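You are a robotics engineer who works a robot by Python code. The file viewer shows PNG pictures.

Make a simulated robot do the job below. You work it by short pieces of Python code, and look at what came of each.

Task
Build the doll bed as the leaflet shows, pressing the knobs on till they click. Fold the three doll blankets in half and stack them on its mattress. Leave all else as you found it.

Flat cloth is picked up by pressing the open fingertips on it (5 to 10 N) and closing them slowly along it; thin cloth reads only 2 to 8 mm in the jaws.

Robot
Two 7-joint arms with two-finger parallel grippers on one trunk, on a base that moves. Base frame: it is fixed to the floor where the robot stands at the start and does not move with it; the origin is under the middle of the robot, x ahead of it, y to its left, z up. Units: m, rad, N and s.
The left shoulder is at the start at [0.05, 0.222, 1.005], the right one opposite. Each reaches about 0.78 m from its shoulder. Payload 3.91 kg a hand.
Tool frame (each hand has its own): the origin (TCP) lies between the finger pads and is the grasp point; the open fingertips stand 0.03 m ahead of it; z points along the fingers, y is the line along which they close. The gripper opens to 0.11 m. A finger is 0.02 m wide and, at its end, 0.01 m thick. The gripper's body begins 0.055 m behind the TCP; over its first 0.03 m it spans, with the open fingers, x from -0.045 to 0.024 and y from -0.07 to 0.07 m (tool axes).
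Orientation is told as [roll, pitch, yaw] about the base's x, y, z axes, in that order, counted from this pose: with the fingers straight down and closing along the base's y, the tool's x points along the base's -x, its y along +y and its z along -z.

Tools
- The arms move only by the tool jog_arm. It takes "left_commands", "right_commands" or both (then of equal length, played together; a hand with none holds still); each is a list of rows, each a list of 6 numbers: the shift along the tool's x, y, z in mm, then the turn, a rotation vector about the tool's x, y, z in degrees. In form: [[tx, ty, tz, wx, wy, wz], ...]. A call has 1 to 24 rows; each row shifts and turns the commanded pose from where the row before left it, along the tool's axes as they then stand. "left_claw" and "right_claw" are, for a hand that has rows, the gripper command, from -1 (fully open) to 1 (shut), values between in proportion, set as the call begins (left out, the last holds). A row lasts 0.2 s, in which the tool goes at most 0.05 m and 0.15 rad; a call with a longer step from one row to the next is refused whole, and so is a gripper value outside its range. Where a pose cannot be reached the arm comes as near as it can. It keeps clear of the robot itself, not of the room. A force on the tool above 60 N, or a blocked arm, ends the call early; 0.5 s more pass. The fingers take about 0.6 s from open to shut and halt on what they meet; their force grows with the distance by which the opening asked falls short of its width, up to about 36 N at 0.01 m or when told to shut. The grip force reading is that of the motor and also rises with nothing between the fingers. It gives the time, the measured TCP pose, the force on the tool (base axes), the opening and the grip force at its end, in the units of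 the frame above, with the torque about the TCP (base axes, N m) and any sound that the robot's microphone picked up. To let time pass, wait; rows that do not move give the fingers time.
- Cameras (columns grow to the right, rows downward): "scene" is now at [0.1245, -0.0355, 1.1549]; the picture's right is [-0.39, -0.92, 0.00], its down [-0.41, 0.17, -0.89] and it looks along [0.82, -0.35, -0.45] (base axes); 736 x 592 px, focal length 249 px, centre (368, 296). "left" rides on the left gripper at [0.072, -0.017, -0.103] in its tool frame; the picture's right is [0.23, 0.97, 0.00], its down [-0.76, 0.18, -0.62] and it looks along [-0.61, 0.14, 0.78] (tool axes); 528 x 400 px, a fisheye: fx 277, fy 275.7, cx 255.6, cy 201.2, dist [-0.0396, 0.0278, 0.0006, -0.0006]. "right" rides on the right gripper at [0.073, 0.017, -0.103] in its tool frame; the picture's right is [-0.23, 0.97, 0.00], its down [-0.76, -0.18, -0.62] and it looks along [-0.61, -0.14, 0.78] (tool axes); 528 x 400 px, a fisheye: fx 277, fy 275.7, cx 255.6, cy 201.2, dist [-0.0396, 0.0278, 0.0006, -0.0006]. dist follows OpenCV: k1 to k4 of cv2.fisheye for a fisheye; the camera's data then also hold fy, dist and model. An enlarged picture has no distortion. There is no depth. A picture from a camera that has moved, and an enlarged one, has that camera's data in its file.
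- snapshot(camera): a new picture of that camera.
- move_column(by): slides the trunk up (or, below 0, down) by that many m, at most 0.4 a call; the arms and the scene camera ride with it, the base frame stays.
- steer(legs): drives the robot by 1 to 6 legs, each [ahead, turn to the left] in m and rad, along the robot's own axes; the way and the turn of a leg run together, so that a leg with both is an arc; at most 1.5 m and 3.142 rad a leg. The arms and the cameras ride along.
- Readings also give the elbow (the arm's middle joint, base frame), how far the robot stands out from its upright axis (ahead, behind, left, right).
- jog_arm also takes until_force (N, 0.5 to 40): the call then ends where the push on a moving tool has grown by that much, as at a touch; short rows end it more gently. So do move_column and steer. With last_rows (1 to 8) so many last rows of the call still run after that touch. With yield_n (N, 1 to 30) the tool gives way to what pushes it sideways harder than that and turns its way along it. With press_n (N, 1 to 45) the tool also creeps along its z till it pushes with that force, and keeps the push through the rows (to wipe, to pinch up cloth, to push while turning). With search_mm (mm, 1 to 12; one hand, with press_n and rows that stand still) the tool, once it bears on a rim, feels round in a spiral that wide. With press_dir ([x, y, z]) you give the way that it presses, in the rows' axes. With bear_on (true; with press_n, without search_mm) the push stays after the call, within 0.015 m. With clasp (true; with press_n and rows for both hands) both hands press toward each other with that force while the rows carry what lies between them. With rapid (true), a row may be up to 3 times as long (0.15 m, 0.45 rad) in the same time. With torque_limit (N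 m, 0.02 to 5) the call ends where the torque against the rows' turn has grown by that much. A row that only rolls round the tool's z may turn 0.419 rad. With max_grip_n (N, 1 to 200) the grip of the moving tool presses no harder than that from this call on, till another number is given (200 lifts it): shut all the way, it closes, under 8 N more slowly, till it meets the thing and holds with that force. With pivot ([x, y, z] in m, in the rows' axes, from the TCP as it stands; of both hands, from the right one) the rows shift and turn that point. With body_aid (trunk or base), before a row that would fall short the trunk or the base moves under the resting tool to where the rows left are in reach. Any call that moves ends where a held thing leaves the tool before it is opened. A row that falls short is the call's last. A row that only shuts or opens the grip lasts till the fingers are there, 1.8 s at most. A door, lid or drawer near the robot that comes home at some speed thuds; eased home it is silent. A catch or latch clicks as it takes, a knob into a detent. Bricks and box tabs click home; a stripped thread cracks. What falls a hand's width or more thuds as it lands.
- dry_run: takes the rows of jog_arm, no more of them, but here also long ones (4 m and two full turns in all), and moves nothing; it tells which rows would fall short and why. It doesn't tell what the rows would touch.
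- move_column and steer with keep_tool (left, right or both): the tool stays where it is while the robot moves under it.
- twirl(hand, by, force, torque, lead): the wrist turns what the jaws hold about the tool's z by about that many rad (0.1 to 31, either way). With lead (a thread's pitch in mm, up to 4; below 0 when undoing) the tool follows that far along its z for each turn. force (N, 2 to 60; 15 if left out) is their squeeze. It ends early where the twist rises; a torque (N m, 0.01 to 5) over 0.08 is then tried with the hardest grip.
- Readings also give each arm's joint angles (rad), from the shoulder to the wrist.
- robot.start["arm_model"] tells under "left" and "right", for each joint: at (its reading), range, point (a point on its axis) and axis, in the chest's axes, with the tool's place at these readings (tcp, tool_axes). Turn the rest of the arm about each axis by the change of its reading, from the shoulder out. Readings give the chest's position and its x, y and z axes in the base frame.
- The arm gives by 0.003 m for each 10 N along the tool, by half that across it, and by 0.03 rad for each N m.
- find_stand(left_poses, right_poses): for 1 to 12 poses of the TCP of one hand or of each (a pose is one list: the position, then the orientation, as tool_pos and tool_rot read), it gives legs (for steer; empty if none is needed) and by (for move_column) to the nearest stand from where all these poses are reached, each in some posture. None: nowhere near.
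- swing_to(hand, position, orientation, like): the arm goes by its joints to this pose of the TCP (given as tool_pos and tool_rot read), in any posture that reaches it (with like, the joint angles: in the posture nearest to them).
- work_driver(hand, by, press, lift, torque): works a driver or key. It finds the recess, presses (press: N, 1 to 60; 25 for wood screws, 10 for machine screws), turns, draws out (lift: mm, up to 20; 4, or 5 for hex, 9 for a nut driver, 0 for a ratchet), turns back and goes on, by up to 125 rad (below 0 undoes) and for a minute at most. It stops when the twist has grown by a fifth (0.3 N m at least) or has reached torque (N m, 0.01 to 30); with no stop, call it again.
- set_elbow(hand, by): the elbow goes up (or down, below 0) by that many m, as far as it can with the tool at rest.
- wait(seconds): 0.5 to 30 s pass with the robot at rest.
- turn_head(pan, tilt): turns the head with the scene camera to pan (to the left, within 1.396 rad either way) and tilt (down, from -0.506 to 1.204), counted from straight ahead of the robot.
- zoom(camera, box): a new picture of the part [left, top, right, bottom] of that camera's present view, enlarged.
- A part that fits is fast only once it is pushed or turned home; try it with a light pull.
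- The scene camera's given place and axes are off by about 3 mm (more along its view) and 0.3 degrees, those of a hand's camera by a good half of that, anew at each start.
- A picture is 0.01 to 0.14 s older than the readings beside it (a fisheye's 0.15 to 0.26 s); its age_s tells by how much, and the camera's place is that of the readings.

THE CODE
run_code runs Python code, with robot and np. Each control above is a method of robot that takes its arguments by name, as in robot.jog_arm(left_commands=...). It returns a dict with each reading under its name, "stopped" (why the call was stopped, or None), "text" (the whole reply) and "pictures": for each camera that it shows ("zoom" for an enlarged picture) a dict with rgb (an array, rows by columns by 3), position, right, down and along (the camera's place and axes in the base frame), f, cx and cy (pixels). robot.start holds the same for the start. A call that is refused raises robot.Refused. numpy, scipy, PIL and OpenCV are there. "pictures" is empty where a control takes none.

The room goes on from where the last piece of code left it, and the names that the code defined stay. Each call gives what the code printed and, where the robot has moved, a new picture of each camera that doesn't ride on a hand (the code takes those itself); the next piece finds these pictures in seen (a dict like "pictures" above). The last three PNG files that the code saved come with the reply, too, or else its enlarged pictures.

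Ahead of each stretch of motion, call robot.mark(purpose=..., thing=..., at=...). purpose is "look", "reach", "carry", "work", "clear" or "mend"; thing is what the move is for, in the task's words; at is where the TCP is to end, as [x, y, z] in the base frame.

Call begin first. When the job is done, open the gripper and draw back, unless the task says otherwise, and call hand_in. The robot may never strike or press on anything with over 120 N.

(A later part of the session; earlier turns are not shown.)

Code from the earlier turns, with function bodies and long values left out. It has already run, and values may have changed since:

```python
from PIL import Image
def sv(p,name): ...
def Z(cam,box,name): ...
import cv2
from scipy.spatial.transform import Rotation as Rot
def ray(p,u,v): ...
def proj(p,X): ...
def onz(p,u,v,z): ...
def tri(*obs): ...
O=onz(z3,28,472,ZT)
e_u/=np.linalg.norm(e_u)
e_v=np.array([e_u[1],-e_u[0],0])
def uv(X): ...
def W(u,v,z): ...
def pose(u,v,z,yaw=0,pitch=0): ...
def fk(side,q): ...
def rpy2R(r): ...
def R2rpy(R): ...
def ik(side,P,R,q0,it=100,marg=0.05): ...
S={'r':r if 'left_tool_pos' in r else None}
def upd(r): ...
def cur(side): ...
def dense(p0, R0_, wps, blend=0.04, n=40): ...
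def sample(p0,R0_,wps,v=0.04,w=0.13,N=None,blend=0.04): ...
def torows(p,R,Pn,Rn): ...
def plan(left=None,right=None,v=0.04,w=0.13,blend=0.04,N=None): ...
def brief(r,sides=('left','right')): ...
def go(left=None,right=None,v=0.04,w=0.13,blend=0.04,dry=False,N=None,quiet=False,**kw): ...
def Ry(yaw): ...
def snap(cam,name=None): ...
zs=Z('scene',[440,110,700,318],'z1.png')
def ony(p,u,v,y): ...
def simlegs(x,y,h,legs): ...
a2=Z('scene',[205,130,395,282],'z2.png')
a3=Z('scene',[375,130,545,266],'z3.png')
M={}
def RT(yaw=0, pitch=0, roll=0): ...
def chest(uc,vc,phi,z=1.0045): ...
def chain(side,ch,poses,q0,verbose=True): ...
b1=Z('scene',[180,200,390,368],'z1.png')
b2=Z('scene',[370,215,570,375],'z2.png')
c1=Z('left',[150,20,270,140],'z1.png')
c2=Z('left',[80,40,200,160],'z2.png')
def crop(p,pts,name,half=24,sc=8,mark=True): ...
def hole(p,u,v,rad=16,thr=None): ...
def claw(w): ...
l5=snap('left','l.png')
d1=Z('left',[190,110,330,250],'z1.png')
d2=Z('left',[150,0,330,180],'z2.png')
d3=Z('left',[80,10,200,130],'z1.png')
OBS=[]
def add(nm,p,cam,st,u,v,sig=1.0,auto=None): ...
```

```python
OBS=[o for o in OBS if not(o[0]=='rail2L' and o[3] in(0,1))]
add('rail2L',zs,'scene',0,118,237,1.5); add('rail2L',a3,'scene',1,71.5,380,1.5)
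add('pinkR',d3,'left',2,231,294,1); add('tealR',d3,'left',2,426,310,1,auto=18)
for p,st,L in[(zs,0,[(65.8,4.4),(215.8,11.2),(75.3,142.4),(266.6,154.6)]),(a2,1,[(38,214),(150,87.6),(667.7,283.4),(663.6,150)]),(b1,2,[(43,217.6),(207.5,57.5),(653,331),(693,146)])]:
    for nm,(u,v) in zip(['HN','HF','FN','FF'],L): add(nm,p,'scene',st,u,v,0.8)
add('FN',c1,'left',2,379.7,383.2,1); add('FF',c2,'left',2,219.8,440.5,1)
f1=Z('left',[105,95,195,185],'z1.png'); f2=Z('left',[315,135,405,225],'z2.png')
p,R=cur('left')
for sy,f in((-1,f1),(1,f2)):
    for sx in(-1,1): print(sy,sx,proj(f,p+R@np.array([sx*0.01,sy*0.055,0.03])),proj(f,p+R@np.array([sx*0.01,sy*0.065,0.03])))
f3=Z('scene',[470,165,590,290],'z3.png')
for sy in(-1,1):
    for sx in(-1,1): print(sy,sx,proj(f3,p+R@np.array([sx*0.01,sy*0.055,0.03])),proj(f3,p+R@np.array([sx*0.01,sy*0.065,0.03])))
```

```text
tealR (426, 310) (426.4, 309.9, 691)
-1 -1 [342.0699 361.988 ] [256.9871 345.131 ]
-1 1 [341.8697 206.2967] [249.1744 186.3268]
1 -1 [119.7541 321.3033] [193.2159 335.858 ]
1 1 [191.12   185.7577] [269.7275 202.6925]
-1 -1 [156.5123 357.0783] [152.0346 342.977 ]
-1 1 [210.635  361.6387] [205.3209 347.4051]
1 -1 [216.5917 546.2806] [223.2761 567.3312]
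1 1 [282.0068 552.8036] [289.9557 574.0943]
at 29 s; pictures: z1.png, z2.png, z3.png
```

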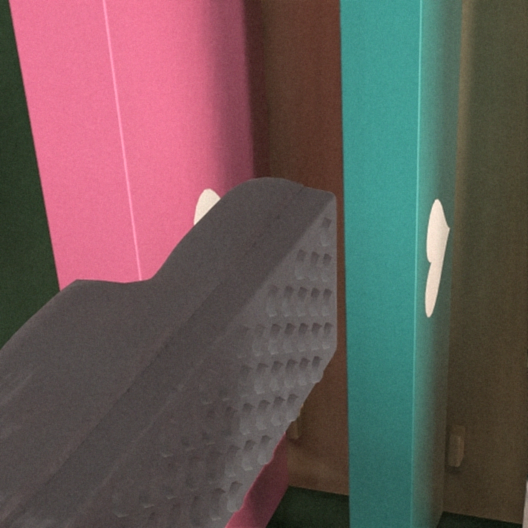

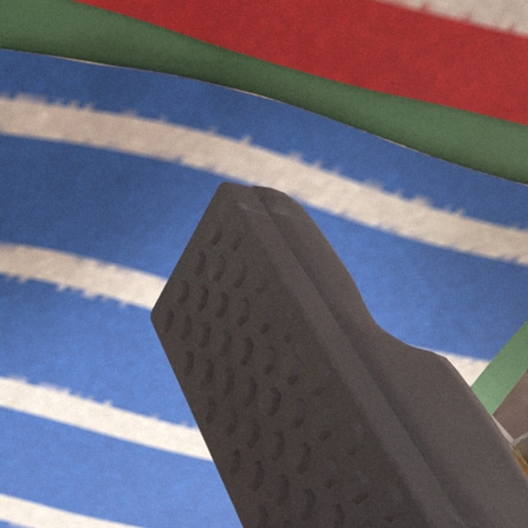

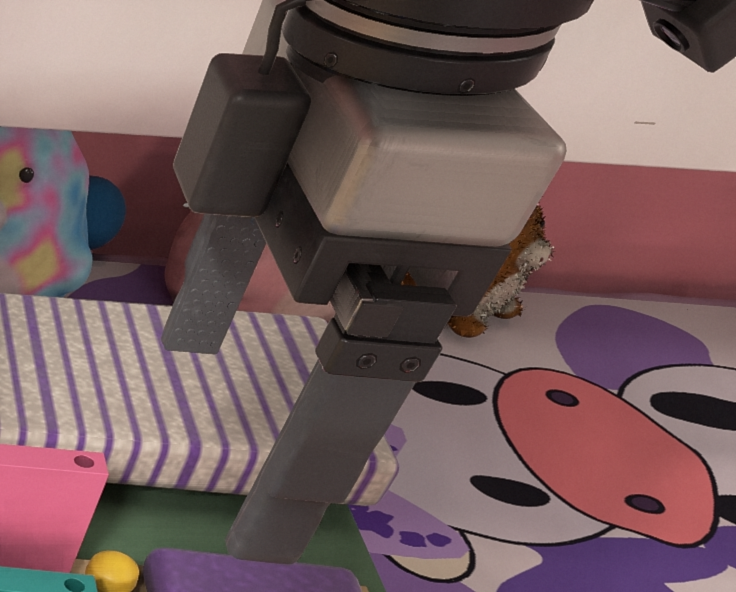

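```python
from scipy.optimize import least_squares
TOBS=[] # picture, cam, toolp, toolR, sx, sy, outer, halfopen, u, v, sig
p,R=cur('left')
for f,cam,sx,sy,out,u,v,sg in[(f1,'left',1,-1,0,336.5,194,3),(f1,'left',-1,-1,0,335.5,353,3),(f2,'left',1,1,0,220,181,3),(f2,'left',-1,1,0,149,317,3),(f3,'scene',-1,-1,0,162.5,349,2),(f3,'scene',1,-1,0,218.5,354.5,2)]:
    TOBS.append((f,cam,p,R,sx,sy,out,0.055,u,v,sg))
CAL={'scene':np.zeros(6),'left':np.zeros(6),'right':np.zeros(6)}
def fixp(p,e,st=None):
    C=np.stack([p['right'],p['down'],p['along']],1); U,_,Vt=np.linalg.svd(C); C=U@Vt
    pos=np.array(p['position'])+C@e[:3]; C=C@Rot.from_rotvec(e[3:]).as_matrix()
    if st is not None:
        c0=W(0.4,0.35,0.75); Rs=Rot.from_rotvec(st[3:]).as_matrix(); pos=c0+Rs@(pos-c0)+st[:3]; C=Rs@C
    q=dict(p); q.update(position=pos,right=C[:,0],down=C[:,1],along=C[:,2]); return q
M.update(HN=M['postHN_top'],HF=M['postHF_top'],FN=M['postFN_top'],FF=M['postFF_top'])
def BA(cons=True,nst=2,verbose=True):
    names=sorted({o[0] for o in OBS}); cams=['scene','left','right']
    x0=np.r_[np.zeros(18),np.zeros(6*nst),np.zeros(3),np.concatenate([M[n] for n in names])]
    def unpack(x):
        return {c:x[6*i:6*i+6] for i,c in enumerate(cams)},x[18:18+6*nst].reshape(nst,6),x[18+6*nst:21+6*nst],dict(zip(names,x[21+6*nst:].reshape(-1,3)))
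    def res(x,parts=False):
        C,ST,G,P=unpack(x); r=[]
        for nm,p,cam,st,u,v,sg in OBS:
            r+=list((proj(fixp(p,C[cam],ST[st] if st<nst else None),P[nm])-[u,v])/sg)
        for f,cam,tp,tR,sx,sy,out,ho,u,v,sg in TOBS:
            r+=list((proj(fixp(f,C[cam]),tp+tR@np.array([sx*(0.01+G[0]),sy*(ho+G[1]+0.01*out),0.03+G[2]]))-[u,v])/sg)
        if parts: return np.array(r).reshape(-1,2)
        r+=list(C['scene']/np.r_[0.003,0.003,0.005,[0.0052]*3])
        for c in cams[1:]: r+=list(C[c]/np.r_[0.0018,0.0018,0.003,[0.003]*3])
        for s in ST: r+=list(s/np.r_[0.003,0.003,0.0005,0.001,0.001,0.003])
        r+=list(G/np.array([0.001,0.0015,0.002]))
        if cons:
            for a,b in[('rail1L','rail1R'),('rail2L','rail2R'),('rail1L','rail2L'),('tealL','tealR'),('pinkL','pinkR'),('HN','HF'),('FN','FF')]: r.append((P[a][2]-P[b][2])/0.0003)
            D=lambda a,b:np.linalg.norm((P[a]-P[b])[:2])
            for a,b in[('rail2L','rail2R'),('HN','FN'),('HF','FF')]: r.append((D(a,b)-D('rail1L','rail1R'))/0.0003)
            for a,b in[('pinkL','pinkR'),('HN','HF'),('FN','FF')]: r.append((D(a,b)-D('tealL','tealR'))/0.0003)
            r.append((D('HN','FF')-D('HF','FN'))/0.0003)
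        return np.array(r)
    sol=least_squares(res,x0,x_scale=0.001,loss='soft_l1',f_scale=2)
    C,ST,G,P=unpack(sol.x); CAL.update(C); M.update(P)
    cov=np.linalg.inv(sol.jac.T@sol.jac); sd=unpack(np.sqrt(np.diag(cov)))
    if verbose:
        for c in cams: print(c,C[c][:3]*1000,np.degrees(C[c][3:]))
        print(ST*1000,G*1000)
        for n in names: print(n,uv(P[n]),sd[3][n]*1000)
        rr=res(sol.x,True); print('rms',np.sqrt((rr**2).mean()))
        for o,e in zip(OBS+TOBS,rr):
            if np.abs(e).max()>1.6: print('  big',o[0] if isinstance(o[0],str) else 'finger',o[2] if isinstance(o[0],str) else o[1],o[3] if isinstance(o[0],str) else '',e)
    return G
G=BA()
```

```text
scene [-4.9165  2.1015 -9.276 ] [-0.4051 -0.122  -0.1022]
left [-0.5608  0.3053  2.4141] [-0.1117 -0.3565 -0.0043]
right [ 0. -0. -0.] [0. 0. 0.]
[[-10.2256   1.4863  -0.2187   0.2423  -0.4306  -2.0751]
 [  1.3337   3.5458  -0.7476  -0.065    0.0273  -0.283 ]] [-0.0627  1.0617 -0.1284]
FF [0.4199 0.4694 0.829 ] [0.647  0.6384 1.6512]
FN [0.4197 0.278  0.829 ] [0.6242 0.684  1.6492]
HF [0.7818 0.469  0.8696] [1.3908 1.1574 1.779 ]
HN [0.7817 0.2776 0.8697] [1.3444 1.2942 1.7702]
pinkL [0.3794 0.4451 0.8054] [0.5963 0.7304 1.6482]
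pinkR [0.1881 0.4462 0.8054] [0.429  0.5331 1.6346]
rail1L [0.3774 0.3015 0.7497] [0.6403 0.6839 1.6091]
rail1R [0.0154 0.3038 0.7497] [0.8313 0.8111 1.6176]
rail2L [0.3778 0.3451 0.7497] [0.6339 0.6559 1.6112]
rail2R [0.0158 0.3475 0.7497] [0.804  0.8113 1.621 ]
tealL [0.3791 0.3942 0.7647] [0.5983 0.7083 1.6506]
tealR [0.1877 0.3954 0.7647] [0.4493 0.4496 1.6376]
rms 0.45974202010048637
  big FN scene 0 [-0.5434 -1.6454]
  big finger scene  [-1.749  -1.3893]
at 29 s; pictures: none, as the robot has not moved
```

```python
def cp(p,cam): return fixp(p,CAL[cam])
def onv(p,u,v,v0):
    o,d=ray(p,u,v); return o+d*(v0-(o-O)@e_v)/(d@e_v)
def onu(p,u,v,u0):
    o,d=ray(p,u,v); return o+d*(u0-(o-O)@e_u)/(d@e_u)
D1=cp(d1,'left'); D2=cp(d2,'left'); B2=cp(b2,'scene'); B1=cp(b1,'scene'); C1=cp(c1,'left')
print('rail1 corners',uv(onz(D1,128,363,0.7497)),uv(onz(D1,171,368,0.7497)))
print('rail1 edges',uv(onz(D2,344,2,0.7497)),uv(onz(D2,392,2,0.7497)))
print('rail2 edges',uv(onz(D2,229,2,0.7497)),uv(onz(D2,277,2,0.7497)))
print('rail front top/bottom',uv(onv(B2,41,371,0.2915)),uv(onv(B2,38,402,0.2915)), uv(onv(B2,701,446,0.294)),uv(onv(B2,679,474,0.294)))
print('post bottoms',uv(onv(B1,654,425,0.278)),uv(onv(B1,136.5,363,0.2776)))
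print(uv(tri((B1,654,425),(C1,390,322))[0]))
print('tray corner',uv(tri((B2,36,410),(C1,358,247),(D1,192,326))[0]))
print('red corner',uv(tri((B2,260,481),(D1,341,39))[0]), 'blue',uv(tri((B2,233,484),(D1,341,78))[0]))
```

```text
rail1 corners [0.3899 0.3096 0.7497] [0.3886 0.2916 0.7497]
rail1 edges [0.093  0.3128 0.7497] [0.089  0.2949 0.7497]
rail2 edges [0.1027 0.3559 0.7497] [0.0986 0.3379 0.7497]
rail front top/bottom [0.3879 0.2915 0.7509] [0.3887 0.2915 0.7194] [0.0044 0.294  0.7495] [0.0019 0.294  0.7209]
post bottoms [0.4194 0.278  0.7421] [0.7816 0.2776 0.7428]
[0.4193 0.2781 0.7419]
tray corner [0.3894 0.2851 0.7189]
red corner [0.2495 0.2553 0.7154] blue [0.2649 0.2512 0.714 ]
at 29 s; pictures: none, as the robot has not moved
```

```python
def Rdir(a,b,pitch=0):   # tool -x points from a to b
    d=b-a; return rpy2R([0,pitch,np.arctan2(d[1],d[0])])
def mid(a,b,z=None):
    m=(M[a]+M[b])/2
    if z is not None: m=np.r_[m[:2],z]
    return m
def hold(side,n=3,**kw):
    r=upd(robot.jog_arm(**{side+'_commands':[[0]*6]*n},**kw)); brief(r,[side]); return r
g=mid('rail1R','rail1L',0.755); Rg=Rdir(M['rail1R'],M['rail1L'])
robot.mark(purpose='reach',thing='first side rail',at=list(g))
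r=go(left=[(g+[0,0,0.06],Rg),(g,Rg)],left_claw=claw(0.034),v=0.035)
p,R=cur('left'); print((p-g)*1000,Rot.from_matrix(R@Rg.T).as_rotvec())
l6=snap('left','l.png')
```

```text
t 30.6 stopped: None
  left uv [0.196  0.3032 0.7564] rot [-0.009  0.003 -0.178] F [0.0, -0.3, 3.9] T [-0.03, 0.02, 0.17] w 0.0343 gf 0.0 q [1.642, 0.216, -2.115, 1.279, -1.339, 1.087, -0.098]
  >> left joints allow a turn about the tool's z of: [2.793, -3.316]
  >> stops so far: 1
[-0.5565 -0.5119  1.4   ] [-0.0083  0.0046  0.0061]
at 31 s; pictures: scene, l.png
```

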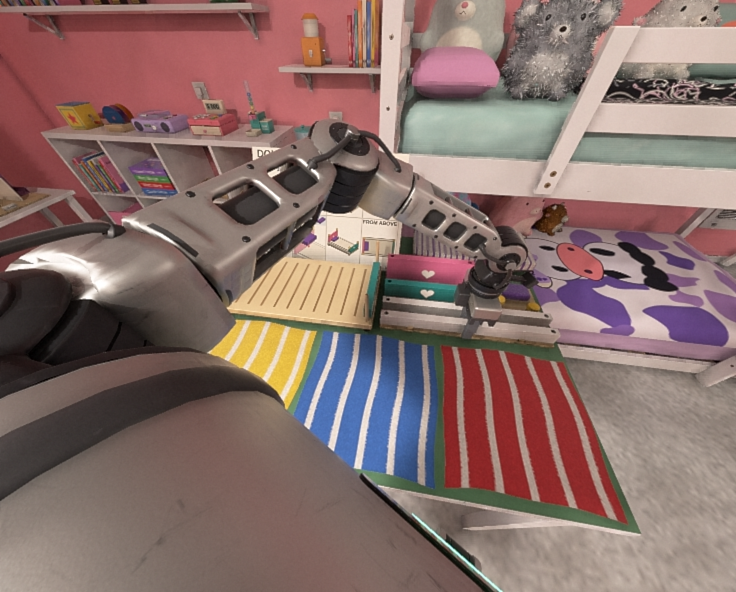

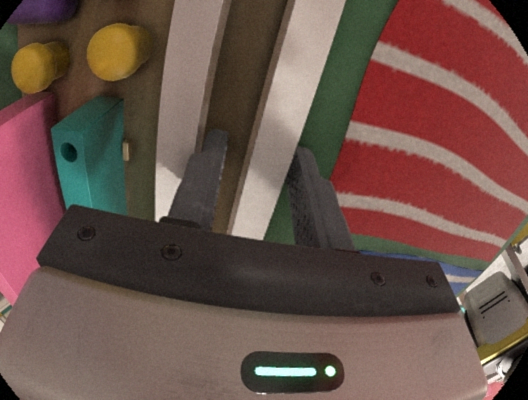

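```python
def errs(side,g,Rg):
    p,R=cur(side); d=p-g; w=Rot.from_matrix(R@Rg.T).as_rotvec()
    print('  err mm (u,v,z)',np.array([d@e_u,d@e_v,d[2]])*1000,'rot mrad',np.array([w@e_u,w@e_v,w[2]])*1000)
r=hold('left',4,left_claw=1.0)
errs('left',g,Rg)
e1=Z('scene',[370,270,470,350],'z1.png'); e2=Z('scene',[470,280,570,360],'z2.png')
e3=Z('left',[190,90,330,230],'z3.png')
print(proj(cp(e1,'scene'),M['rail1L']),hole(e1,*proj(cp(e1,'scene'),M['rail1L']),18))
print(proj(cp(e2,'scene'),M['rail1R']),hole(e2,*proj(cp(e2,'scene'),M['rail1R']),18))
```

```text
t 31.7 stopped: None
  left uv [0.1958 0.3028 0.7563] rot [ 0.     0.003 -0.178] F [0.9, 0.8, 2.7] T [0.12, 0.0, 0.05] w 0.0175 gf 36.1 q [1.641, 0.218, -2.11, 1.276, -1.332, 1.091, -0.106]
  >> left joints allow a turn about the tool's z of: [2.793, -3.316]
  >> stops so far: 1
  err mm (u,v,z) [-0.6424  0.136   1.3   ] rot mrad [-0.0286 -2.9999  6.126 ]
[119.4092 317.957 ] (121.6, 312.1, 674)
[613.3042 379.8936] (610.7, 372.3, 804)
at 32 s; pictures: scene, z1.png, z2.png, z3.png
```

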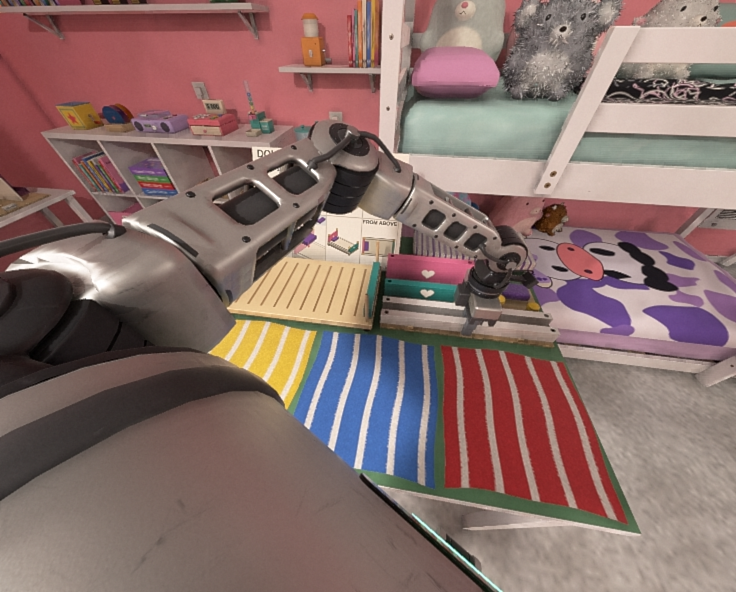

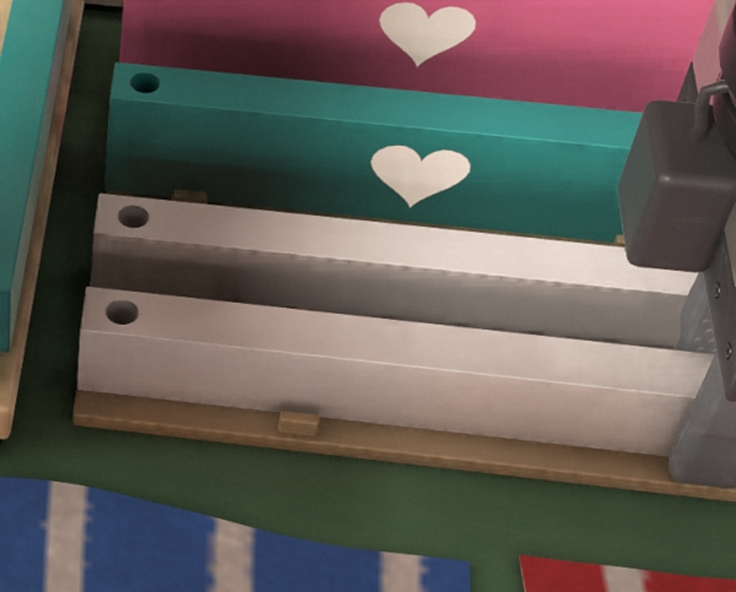

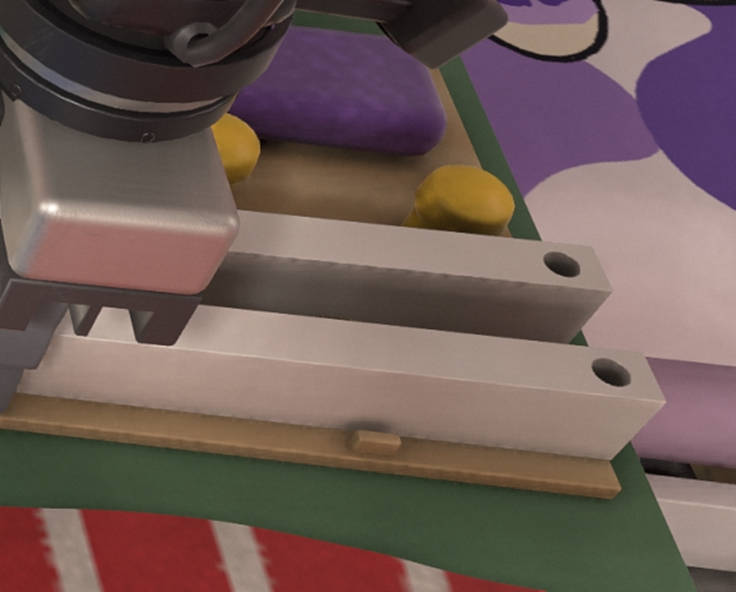

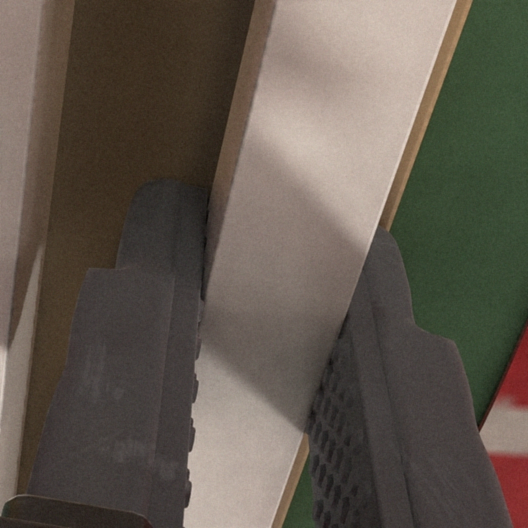

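```python
E1=cp(e1,'scene'); E2=cp(e2,'scene')
for nm,e,E,uvp in[('rail2L',e1,E1,(133,216)),('tealL',e1,E1,(145,82)),('rail2R',e2,E2,(561,264)),('rail1L',e1,E1,(121,312)),('rail1R',e2,E2,(611,372))]:
    h=hole(e,*uvp,18); X=onz(E,h[0],h[1],M[nm][2]); print(nm,h,(uv(X)-uv(M[nm]))*1000)
p,R=cur('left')
E3=cp(e3,'left')
for (u,v) in[(276,2),(455,2),(212,200),(369,250),(192,450),(305,440)]:
    X=onz(E3,u,v,0.7497); print((R.T@(X-p))*1000)
```

```text
rail2L (133.0, 216.3, 575) [-0.4807  0.4289  0.    ]
tealL (144.7, 82.7, 504) [-0.2811  0.1013  0.    ]
rail2R (561.4, 264.3, 689) [-0.169  0.444  0.   ]
rail1L (121.6, 312.1, 664) [-0.4423  2.4858  0.    ]
rail1R (610.6, 372.3, 800) [-0.1944  2.7875  0.    ]
[43.5761 -7.919   6.7308]
[47.9073 10.8898  6.7438]
[ 19.449  -10.0141   6.6584]
[17.2328 10.8548  6.6517]
[-20.6343  -4.8271   6.5381]
[-14.9338  11.0898   6.5552]
at 32 s; pictures: none, as the robot has not moved
```

```python
e4=Z('left',[25,105,125,205],'z1.png'); q=proj(cp(e4,'left'),M['tealR']); print(q,hole(e4,*q,45))
e5=Z('scene',[440,275,520,355],'z2.png')
p,R=cur('left')
for sy in(-1,1):
    for sx in(-1,1): print(sy,sx,proj(cp(e5,'scene'),p+R@np.array([sx*0.01,sy*0.009,0.03])),proj(cp(e5,'scene'),p+R@np.array([sx*0.01,sy*0.019,0.03])),'|',proj(E3,p+R@np.array([sx*0.01,sy*0.009,0.03])),proj(E3,p+R@np.array([sx*0.01,sy*0.019,0.03])))
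print(S['r']['chest position'],S['r']['chest axes'],S['r']['robot x, y, heading'])
```

```text
[259.0158 258.9149] (256.7, 296.7, 4318)
-1 -1 [216.7718 366.8809] [213.1535 341.9582] | [186.2792 302.1681] [124.6834 289.97  ]
-1 1 [282.2309 373.7598] [277.8328 348.6736] | [211.1954 189.2168] [144.4755 174.8678]
1 -1 [223.5051 413.2602] [227.374  439.9091] | [294.4661 323.5929] [353.1266 335.2098]
1 1 [290.4165 420.4484] [295.1203 447.2782] | [328.1356 214.3663] [391.4112 227.9746]
[0.9353, 0.1678, 1.0639] [[-0.6148, -0.7887, 0.0004], [0.7887, -0.6148, 0.0001], [0.0002, 0.0003, 1.0]] [0.9332, 0.1673, -2.232]
at 32 s; pictures: z1.png, z2.png
```

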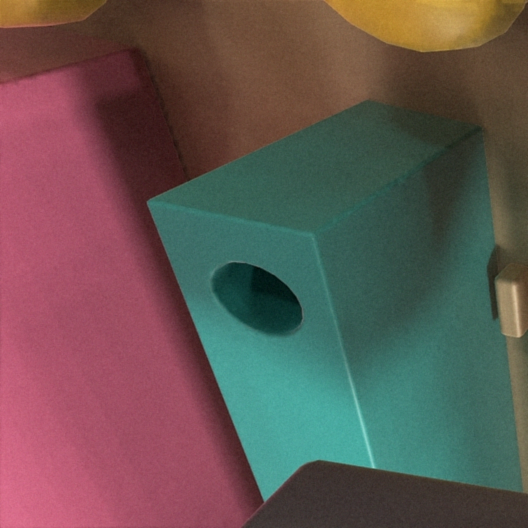

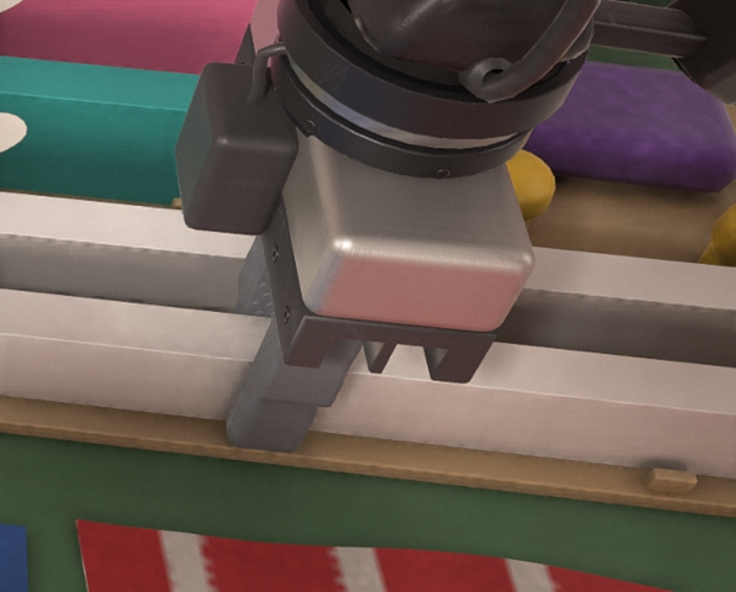

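```python
add('tealR',e4,'left',2,257.3,297.5,2)
for nm,e,uvp in[('rail2L',e1,(133,216.3)),('tealL',e1,(144.7,82.7)),('rail2R',e2,(561.4,264.3))]: add(nm,e,'scene',2,*uvp,1.5)
G=BA()
E1=cp(e1,'scene'); E2=cp(e2,'scene'); E3=cp(e3,'left'); zr_=M['rail1L'][2]
HL=onz(E1,121.6,312.1,zr_); HR=onz(E2,610.6,372.3,zr_)
print(R.T@(HL-p)*1000,R.T@(HR-p)*1000)
for (u,v) in[(276,2),(455,2),(369,250),(305,440)]:
    X=onz(E3,u,v,zr_); print((R.T@(X-p))*1000)
```

```text
scene [ -7.3322   1.1034 -10.4234] [-0.3293 -0.0241  0.1137]
left [-0.1171 -0.962   2.1818] [-0.63   -0.5324  0.0646]
right [0. 0. 0.] [-0. -0.  0.]
[[-7.7432  1.2311 -0.2234  0.1331 -0.4113 -2.0061]
 [ 2.3063  3.4412 -0.9488  0.0662 -0.023  -0.2277]] [-0.0155  1.0287 -0.4193]
FF [0.4208 0.4698 0.8309] [0.5781 0.6542 1.6462]
FN [0.4211 0.2784 0.8309] [0.6147 0.5799 1.6441]
HF [0.7826 0.4706 0.8723] [1.1755 1.2525 1.7857]
HN [0.7831 0.2791 0.8723] [1.192  1.2902 1.7791]
pinkL [0.3803 0.4452 0.8074] [0.5569 0.7315 1.6481]
pinkR [0.1888 0.4454 0.8073] [0.4685 0.5477 1.6334]
rail1L [0.3791 0.3019 0.7514] [0.6466 0.5491 1.6165]
rail1R [0.0172 0.3023 0.7514] [0.8492 0.8082 1.6224]
rail2L [0.3793 0.3456 0.7515] [0.6088 0.5481 1.6162]
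rail2R [0.0174 0.3461 0.7514] [0.8116 0.7931 1.6223]
tealL [0.3804 0.3942 0.767 ] [0.5627 0.6845 1.6403]
tealR [0.189  0.3946 0.7671] [0.4918 0.42   1.6257]
rms 0.9426968794673127
  big rail1L left 2 [ 0.5366 -1.6111]
  big rail2L left 2 [ 0.2773 -1.6068]
  big tealR left 2 [0.0655 1.8039]
  big tealR left 2 [0.0573 2.1383]
  big tealR left 2 [ 0.0911 -7.9739]
[-182.7783   -3.7424    4.3403] [178.6504   0.0342   5.4246]
[44.3002 -7.9469  5.0216]
[48.5039 10.5101  5.0342]
[18.2804 10.4611  4.9435]
[-13.5834  10.6773   4.8479]
at 32 s; pictures: none, as the robot has not moved
```

```python
for e in (np.zeros(6),CAL['left']):
    F=lambda p:fixp(p,e)
    for nm,ob in dict(tealR=[(d2,111.5,230.2),(d3,426.4,309.9),(e4,257.3,297.5)],rail1L=[(c1,307.5,239.1),(d1,152.8,342.5)],rail2L=[(c1,211.8,268),(d1,45.7,325.3)]).items():
        X,er=tri(*[(F(p_),u,v) for p_,u,v in ob]); print(nm,uv(X),er)
for p_ in (d2,d3,e4,e3,l5,l6): print({k:v for k,v in p_.items() if k!='rgb'})
p,R=cur('left'); print(R.T@(e4['position']-p),R.T@e4['right'],R.T@e4['down'],R.T@e4['along'])
l7=snap('left','l.png')
print(hole(l7,69,152,9),proj(l7,tri((d2,111.5,230.2),(e4,257.3,297.5))[0]))
print(hole(l5,174,61,5),proj(l5,tri((d2,111.5,230.2),(e4,257.3,297.5))[0]))
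```

```text
tealR [0.1839 0.3906 0.775 ] [0.001, 0.001, 0.0021]
rail1L [0.3764 0.2987 0.7477] [0.0002, 0.0002]
rail2L [0.3768 0.3427 0.7481] [0.0001, 0.0001]
tealR [0.1879 0.3932 0.7706] [0.0006, 0.0006, 0.0013]
rail1L [0.3796 0.3021 0.7503] [0.0005, 0.0005]
rail2L [0.3798 0.3458 0.7508] [0.0004, 0.0004]
{'position': array([ 0.602 , -0.2709,  1.0637]), 'right': array([-0.0335,  0.9994,  0.0016]), 'down': array([0.7784, 0.0251, 0.6274]), 'along': array([ 0.6269,  0.0223, -0.7788]), 'f': 585.4, 'cx': 311.7, 'cy': 573.1, 'age_s': 0.239}
{'position': array([ 0.602 , -0.2709,  1.0637]), 'right': array([-0.0335,  0.9994,  0.0016]), 'down': array([0.7784, 0.0251, 0.6274]), 'along': array([ 0.6269,  0.0223, -0.7788]), 'f': 687.8, 'cx': 661.6, 'cy': 712.8, 'age_s': 0.239}
{'position': array([ 0.6025, -0.2741,  0.8604]), 'right': array([-0.0508,  0.9987, -0.0001]), 'down': array([0.7822, 0.0399, 0.6217]), 'along': array([ 0.6209,  0.0314, -0.7832]), 'f': 771.2, 'cx': 924.4, 'cy': 450.4, 'age_s': 0.235}
{'position': array([ 0.6025, -0.2741,  0.8604]), 'right': array([-0.0508,  0.9987, -0.0001]), 'down': array([0.7822, 0.0399, 0.6217]), 'along': array([ 0.6209,  0.0314, -0.7832]), 'f': 955.2, 'cx': 246.3, 'cy': 423.5, 'age_s': 0.235}
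{'position': array([ 0.602 , -0.2709,  1.0637]), 'right': array([-0.0335,  0.9994,  0.0016]), 'down': array([0.7784, 0.0251, 0.6274]), 'along': array([ 0.6269,  0.0223, -0.7788]), 'f': 277.0, 'cx': 255.6, 'cy': 201.2, 'fy': 275.7, 'dist': array([-0.0396,  0.0278,  0.0006, -0.0006]), 'model': 'fisheye', 'age_s': 0.239}
{'position': array([ 0.6029, -0.2738,  0.8606]), 'right': array([-0.0517,  0.9986, -0.0086]), 'down': array([0.7827, 0.046 , 0.6207]), 'along': array([ 0.6202,  0.0254, -0.784 ]), 'f': 277.0, 'cx': 255.6, 'cy': 201.2, 'fy': 275.7, 'dist': array([-0.0396,  0.0278,  0.0006, -0.0006]), 'model': 'fisheye', 'age_s': 0.22}
[ 0.0731 -0.0168 -0.1039] [0.2268 0.9739 0.0008] [-0.7609  0.1778 -0.624 ] [-0.6079  0.1408  0.7814]
(62.3, 156.9, 268) [ 59.8734 154.4871]
(172.8, 60.4, 69) [174.0966  61.8743]
at 32 s; pictures: l.png
```

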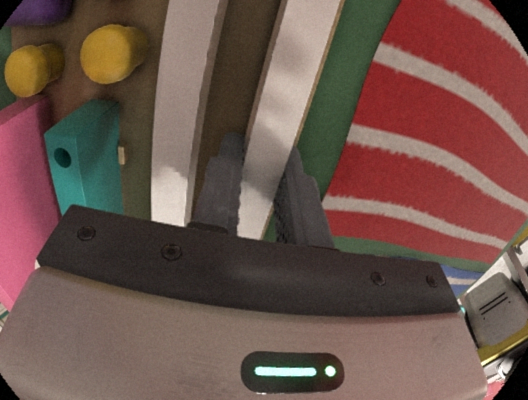

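```python
h6=hole(l6,69,152,9); h7=hole(l7,62,157,9); print(h6,h7)
for X in (M['tealR'],W(0.1839,0.3906,0.775)):
    print(proj(l6,X),proj(l7,X))
g6=cv2.cvtColor(l6['rgb'],cv2.COLOR_RGB2GRAY); g7=cv2.cvtColor(l7['rgb'],cv2.COLOR_RGB2GRAY)
pts=np.float32([[69,152],[119,53],[40,68],[126,151],[378,48],[350,130],[458,272],[470,20],[172,252],[378,279],[500,300]]).reshape(-1,1,2)
p1,st,_=cv2.calcOpticalFlowPyrLK(g6,g7,pts,None,winSize=(31,31))
zz=[0.77,0.745,0.745,0.725,0.716,0.716,0.716,0.716,None,None,None]
for a,b,z in zip(pts[:,0],p1[:,0],zz):
    print(a,b-a,(proj(l7,onz(l6,*a,z))-a) if z else '')
```

```text
(68.8, 151.6, 255) (62.3, 157.0, 262)
[ 64.5141 151.5732] [ 63.0606 153.3319]
[ 60.4699 151.7966] [ 59.0512 153.6592]
[ 69. 152.] [-6.4154  5.3688] [-1.4226  1.7368]
[119.  53.] [-5.5694  3.8671] [-1.9499  1.1908]
[40. 68.] [-6.1902  3.6223] [-2.0946  1.5081]
[126. 151.] [-4.4014  3.8519] [-1.5161  1.1362]
[378.  48.] [2.0851 1.1242] [-1.8516 -0.0743]
[350. 130.] [1.1488 3.022 ] [-1.6108 -0.0562]
[458. 272.] [0.7252 1.9471] [-1.1218 -1.2522]
[470.  20.] [3.2911 0.6076] [-2.0174 -0.4207]
[172. 252.] [24.9002  7.0852] 
[378. 279.] [-0.0011 -0.0739] 
[500. 300.] [0.5193 1.1015]
at 32 s; pictures: none, as the robot has not moved
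```

```python
OBS=[o for o in OBS if not any(o[1] is d for d in(d1,d2,d3))]
G=BA()
E1=cp(e1,'scene'); E2=cp(e2,'scene'); E3=cp(e3,'left'); zr_=M['rail1L'][2]
HL=onz(E1,121.6,312.1,zr_); HR=onz(E2,610.6,372.3,zr_)
print(R.T@(HL-p)*1000,R.T@(HR-p)*1000)
for (u,v) in[(276,2),(455,2),(369,250),(305,440)]:
    X=onz(E3,u,v,zr_); print((R.T@(X-p))*1000)
for sx in(-1,1): print(proj(cp(e5,'scene'),p+R@np.array([sx*0.01,0.019,0.03])))
```

```text
scene [-3.4301  1.5665 -6.3212] [-0.3013 -0.1783 -0.1381]
left [-1.2037  0.7022  3.2627] [ 0.0847 -0.0964 -0.0024]
right [-0. -0.  0.] [-0. -0.  0.]
[[-1.464  -0.7254 -0.0281  0.2021 -0.0393 -1.3789]
 [-0.1892  0.2355 -0.1609  0.1627 -0.0308 -0.1696]] [-0.1186  0.7881 -0.3177]
FF [0.4188 0.4644 0.8334] [0.6738 0.8666 1.6122]
FN [0.4182 0.2761 0.8333] [0.63   0.6283 1.6118]
HF [0.7751 0.4634 0.8737] [1.5314 1.3721 1.7003]
HN [0.7746 0.2751 0.8737] [1.5176 1.2933 1.6952]
pinkL [0.3788 0.4405 0.8104] [0.6165 0.9204 1.6314]
pinkR [0.1905 0.4418 0.8104] [0.5155 0.9616 1.6272]
rail1L [0.3767 0.2993 0.7553] [0.6214 0.6943 1.6476]
rail1R [0.0204 0.3018 0.7553] [0.7727 0.9005 1.652 ]
rail2L [0.377  0.3423 0.7554] [0.6137 0.7597 1.6498]
rail2R [0.0207 0.345  0.7553] [0.7616 0.9157 1.654 ]
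tealL [0.3784 0.3905 0.7702] [0.5956 0.7899 1.6008]
tealR [0.1901 0.3921 0.7701] [0.3931 0.7131 1.5814]
rms 0.31504794648669626
[-180.5168   -1.0995    0.4302] [175.5215   0.5148   1.4984]
[44.6206 -8.5099  1.1057]
[48.7443  9.2465  1.118 ]
[19.8351  9.2634  1.0313]
[-10.4077   9.5372   0.9406]
[228.1426 447.2028]
[296.3162 454.6835]
at 32 s; pictures: none, as the robot has not moved
```

```python
def go(left=None,right=None,v=0.04,w=0.13,blend=0.04,dry=False,N=None,quiet=False,settle=0,**kw):
    c=plan(left,right,v,w,blend,N); n=len(list(c.values())[0])
    if dry:
        if n>24: c=plan(left,right,v,w,blend,24)
        r=robot.dry_run(**c); print(n,'rows;',r['text']); return r
    c={k:x+[[0.]*6]*settle for k,x in c.items()}; n+=settle
    for i in range(0,n,24):
        r=upd(robot.jog_arm(**{k:x[i:i+24] for k,x in c.items()},**kw))
        if r['stopped']: break
    if not quiet: brief(r,[k.split('_')[0] for k in c])
    return r
p,R=cur('left')
off=-0.0025   # rail middle along tool x
Rt=Rdir(M['FF'],M['HF']); t=mid('FF','HF',M['HF'][2]+0.008+0.031)-Rt@np.array([off,0,0])
print(uv(t))
wp=[(np.r_[p[:2],0.915],R,0.06),(t,Rt)]
go(left=wp,dry=True)
robot.mark(purpose='carry',thing='first side rail',at=list(t-[0,0,0.134]))
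r=go(left=wp,settle=2,v=0.04)
errs('left',t,Rt)
s5=snap('scene')
qa=proj(cp(s5,'scene'),M['HF']); qb=proj(cp(s5,'scene'),M['FF']); print(qa,qb)
def zoomat(cam,X,half,name,dx=0,dy=0):
    s=snap(cam); q=proj(cp(s,cam),X)+[dx,dy]; h,w=s['rgb'].shape[:2]
    hy=half*(0.8 if cam=='scene' else 1)
    q=np.clip(q,[half,hy],[w-half-1,h-hy-1])
    z=Z(cam,[int(q[0]-half),int(q[1]-hy),int(q[0]+half),int(q[1]+hy)],name); return cp(z,cam)
za=zoomat('scene',M['HF']+[0,0,0.015],45,'z1.png'); zb=zoomat('scene',M['FF']+[0,0,0.04],45,'z2.png')
```

```text
[0.5944 0.4639 0.9127]
16 rows; every row is in reach
t 35.4 stopped: None
  left uv [0.5952 0.4649 0.9113] rot [ 0.002  0.002 -0.189] F [-0.7, -0.6, 0.1] T [0.03, -0.02, 0.01] w 0.0175 gf 35.5 q [2.059, 1.136, -2.175, 1.237, -1.33, 1.492, -1.065]
  >> left joints allow a turn about the tool's z of: [1.92, -4.014]
  >> stops so far: 1
  err mm (u,v,z) [ 0.7792  0.9919 -1.4407] rot mrad [ 1.9955 -2.0045 -1.2814]
[239.0321 215.7177] [377.745 240.935]
at 35 s; pictures: scene, z1.png, z2.png
```

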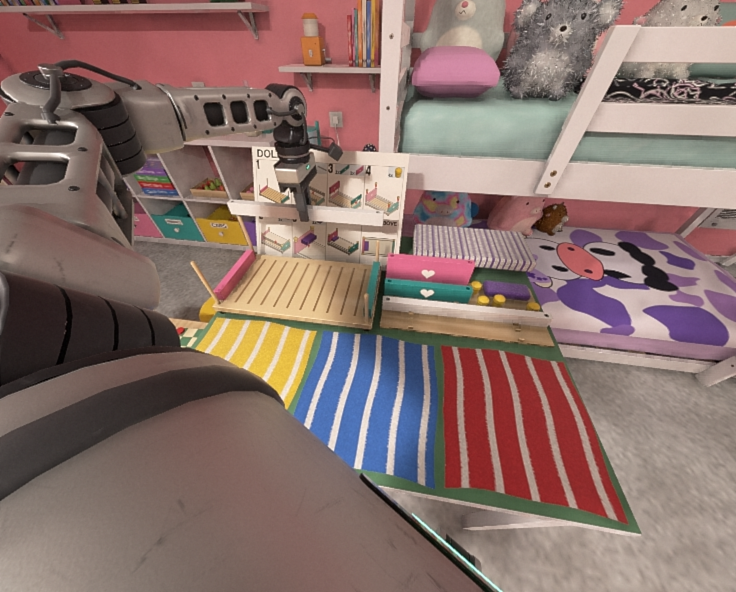

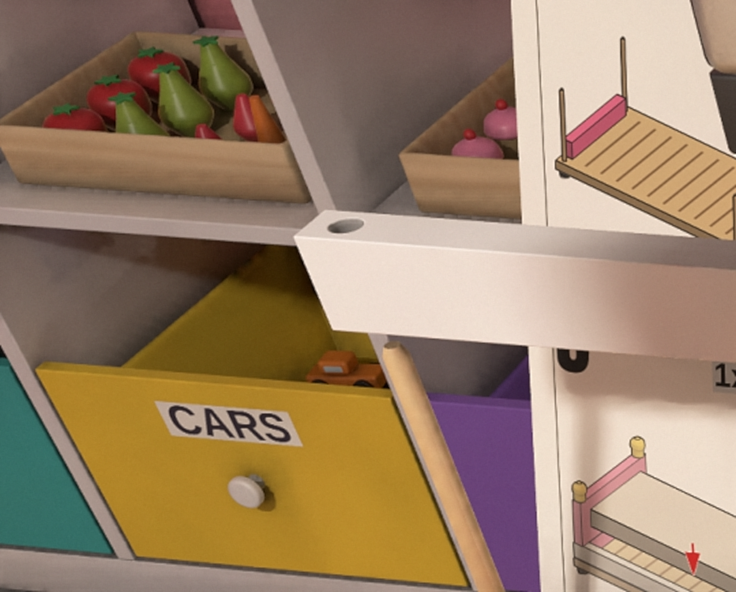

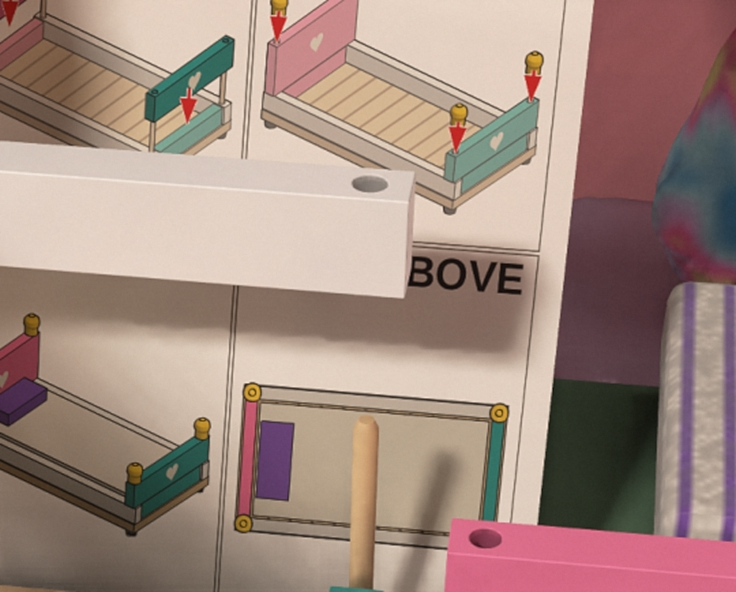

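```python
def onplane(pp,u,v,P0,n):
    o,d=ray(pp,u,v); return o+d*((P0-o)@n)/(d@n)
p,R=cur('left')
hL=hole(za,346,226,20); hR=hole(zb,370,184,20); print(hL,hR)
XL=onplane(za,346,226,p,R[:,1]); XR=onplane(zb,*hR[:2],p,R[:,1])
print('tool',R.T@(XL-p)*1000,R.T@(XR-p)*1000,np.linalg.norm(XL-XR))
print(uv(XL),uv(XR))
print('posts pred',proj(za,M['HF']),proj(zb,M['FF']))
crop(za,[(393,345),(346,226)],'z1.png',half=25,sc=7); crop(zb,[(367,419),(370,184)],'z2.png',half=25,sc=7)
print(uv(onz(za,393,345,M['HF'][2])),uv(onz(zb,367,419,M['FF'][2])))
```

```text
(344.7, 226.0, 403) (368.9, 183.9, 466)
tool [-180.7654    0.        0.2419] [175.0512   0.       1.8515] 0.3558202401078159
[0.776  0.4646 0.9107] [0.4202 0.4652 0.9098]
posts pred [393.0282 342.8931] [365.8775 418.1755]
[0.7744 0.4622 0.8737] [0.4184 0.4641 0.8334]
at 35 s; pictures: z1.png, z2.png
```

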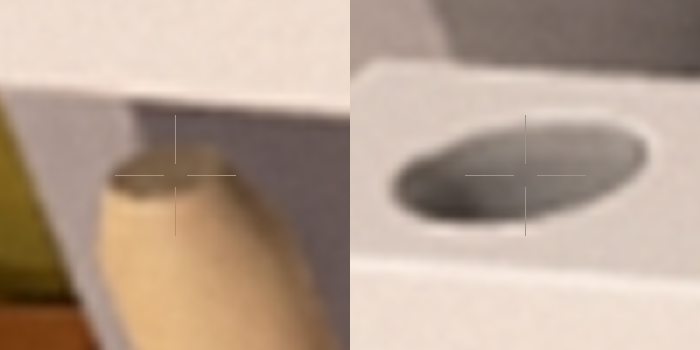

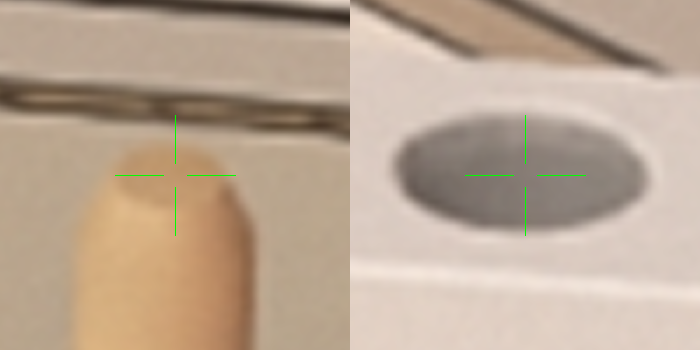

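```python
hl=np.array([-0.1807,0,0.0003]); hr=np.array([0.1752,0,0.0017])
t=mid('FF','HF',0)-Rt@((hl+hr)/2*[1,1,0])
def at(t,z): return np.r_[t[:2],z]
r=go(left=[(at(t,0.9085),Rt,0.002),(at(t,0.893),Rt)],v=0.008,settle=1,until_force=8)
errs('left',at(t,0.893),Rt)
za=zoomat('scene',M['HF']+[0,0,0.0],45,'z1.png'); zb=zoomat('scene',M['FF']+[0,0,0.03],45,'z2.png')
p,R=cur('left'); print(proj(za,p+R@hl),proj(zb,p+R@hr),proj(zb,M['FF']))
```

```text
t 36.8 stopped: None
  left uv [0.5939 0.4643 0.8931] rot [-0.007  0.    -0.185] F [-1.5, 1.2, 0.1] T [-0.04, -0.19, 0.27] w 0.0175 gf 36.0 q [1.976, 1.157, -2.103, 1.26, -1.374, 1.464, -1.044]
  >> left joints allow a turn about the tool's z of: [1.92, -4.014]
  >> stops so far: 1
  err mm (u,v,z) [-0.3196  0.3348  0.1   ] rot mrad [-6.9999  0.0297  2.7205]
[347.2531 246.4872] [372.2048 213.6888] [365.8362 387.4229]
at 37 s; pictures: scene, z1.png, z2.png
```

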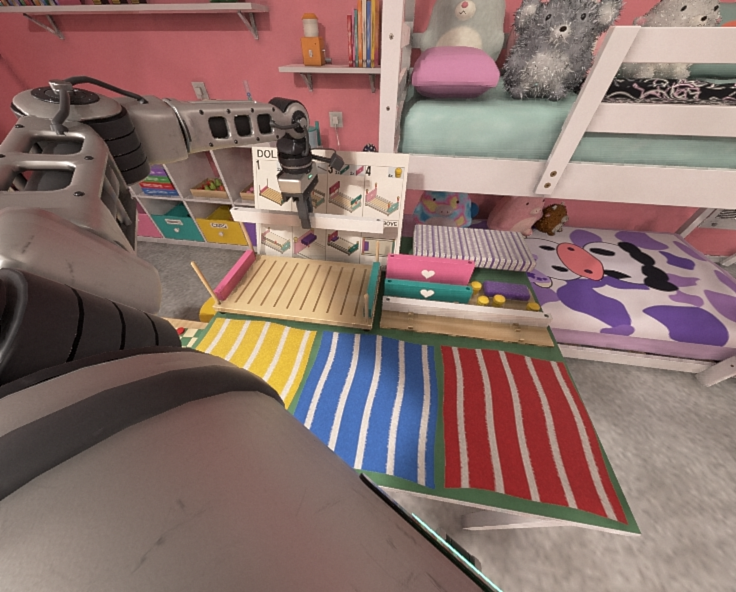

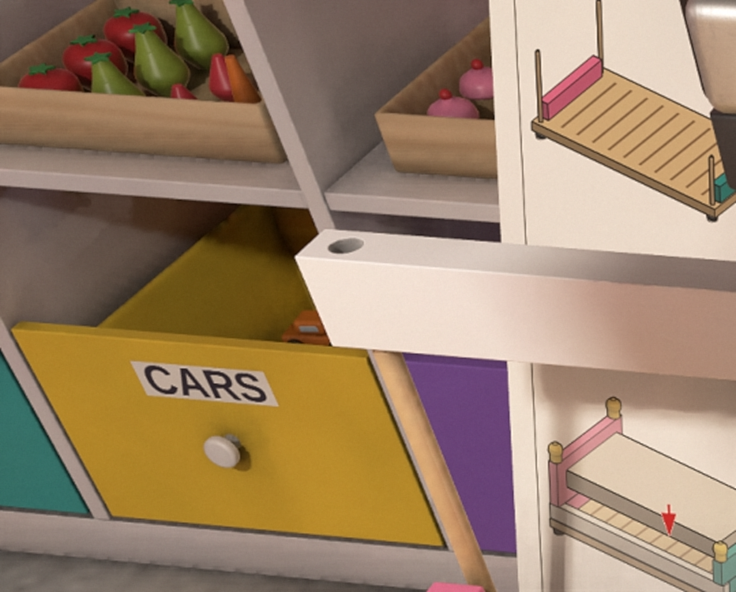

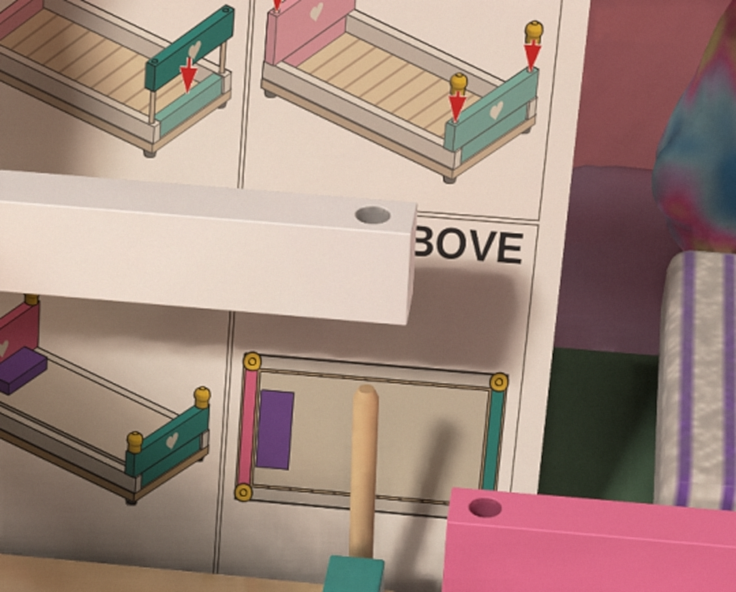

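```python
r=go(left=[(at(t,0.85),Rt)],v=0.008,settle=1,until_force=8)
errs('left',at(t,0.85),Rt)
za=zoomat('scene',M['HF']+[0,0,-0.03],45,'z1.png'); zb=zoomat('scene',M['FF']+[0,0,0.0],45,'z2.png')
p,R=cur('left'); print(proj(za,p+R@hl),proj(zb,p+R@hr),proj(zb,M['FF']))
```

```text
t 39.0 stopped: None
  left uv [0.5935 0.4637 0.8502] rot [ 0.004 -0.004 -0.192] F [0.2, 0.1, -0.9] T [0.1, -0.01, 0.42] w 0.0175 gf 35.8 q [1.873, 1.148, -2.11, 1.25, -1.368, 1.368, -1.054]
  >> left joints allow a turn about the tool's z of: [1.92, -4.014]
  >> stops so far: 1
  err mm (u,v,z) [-0.7278 -0.1975  0.2   ] rot mrad [ 4.003   3.997  -4.2714]
[367.2237 280.4255] [376.6967 258.8592] [374.0338 297.6721]
at 39 s; pictures: scene, z1.png, z2.png
```

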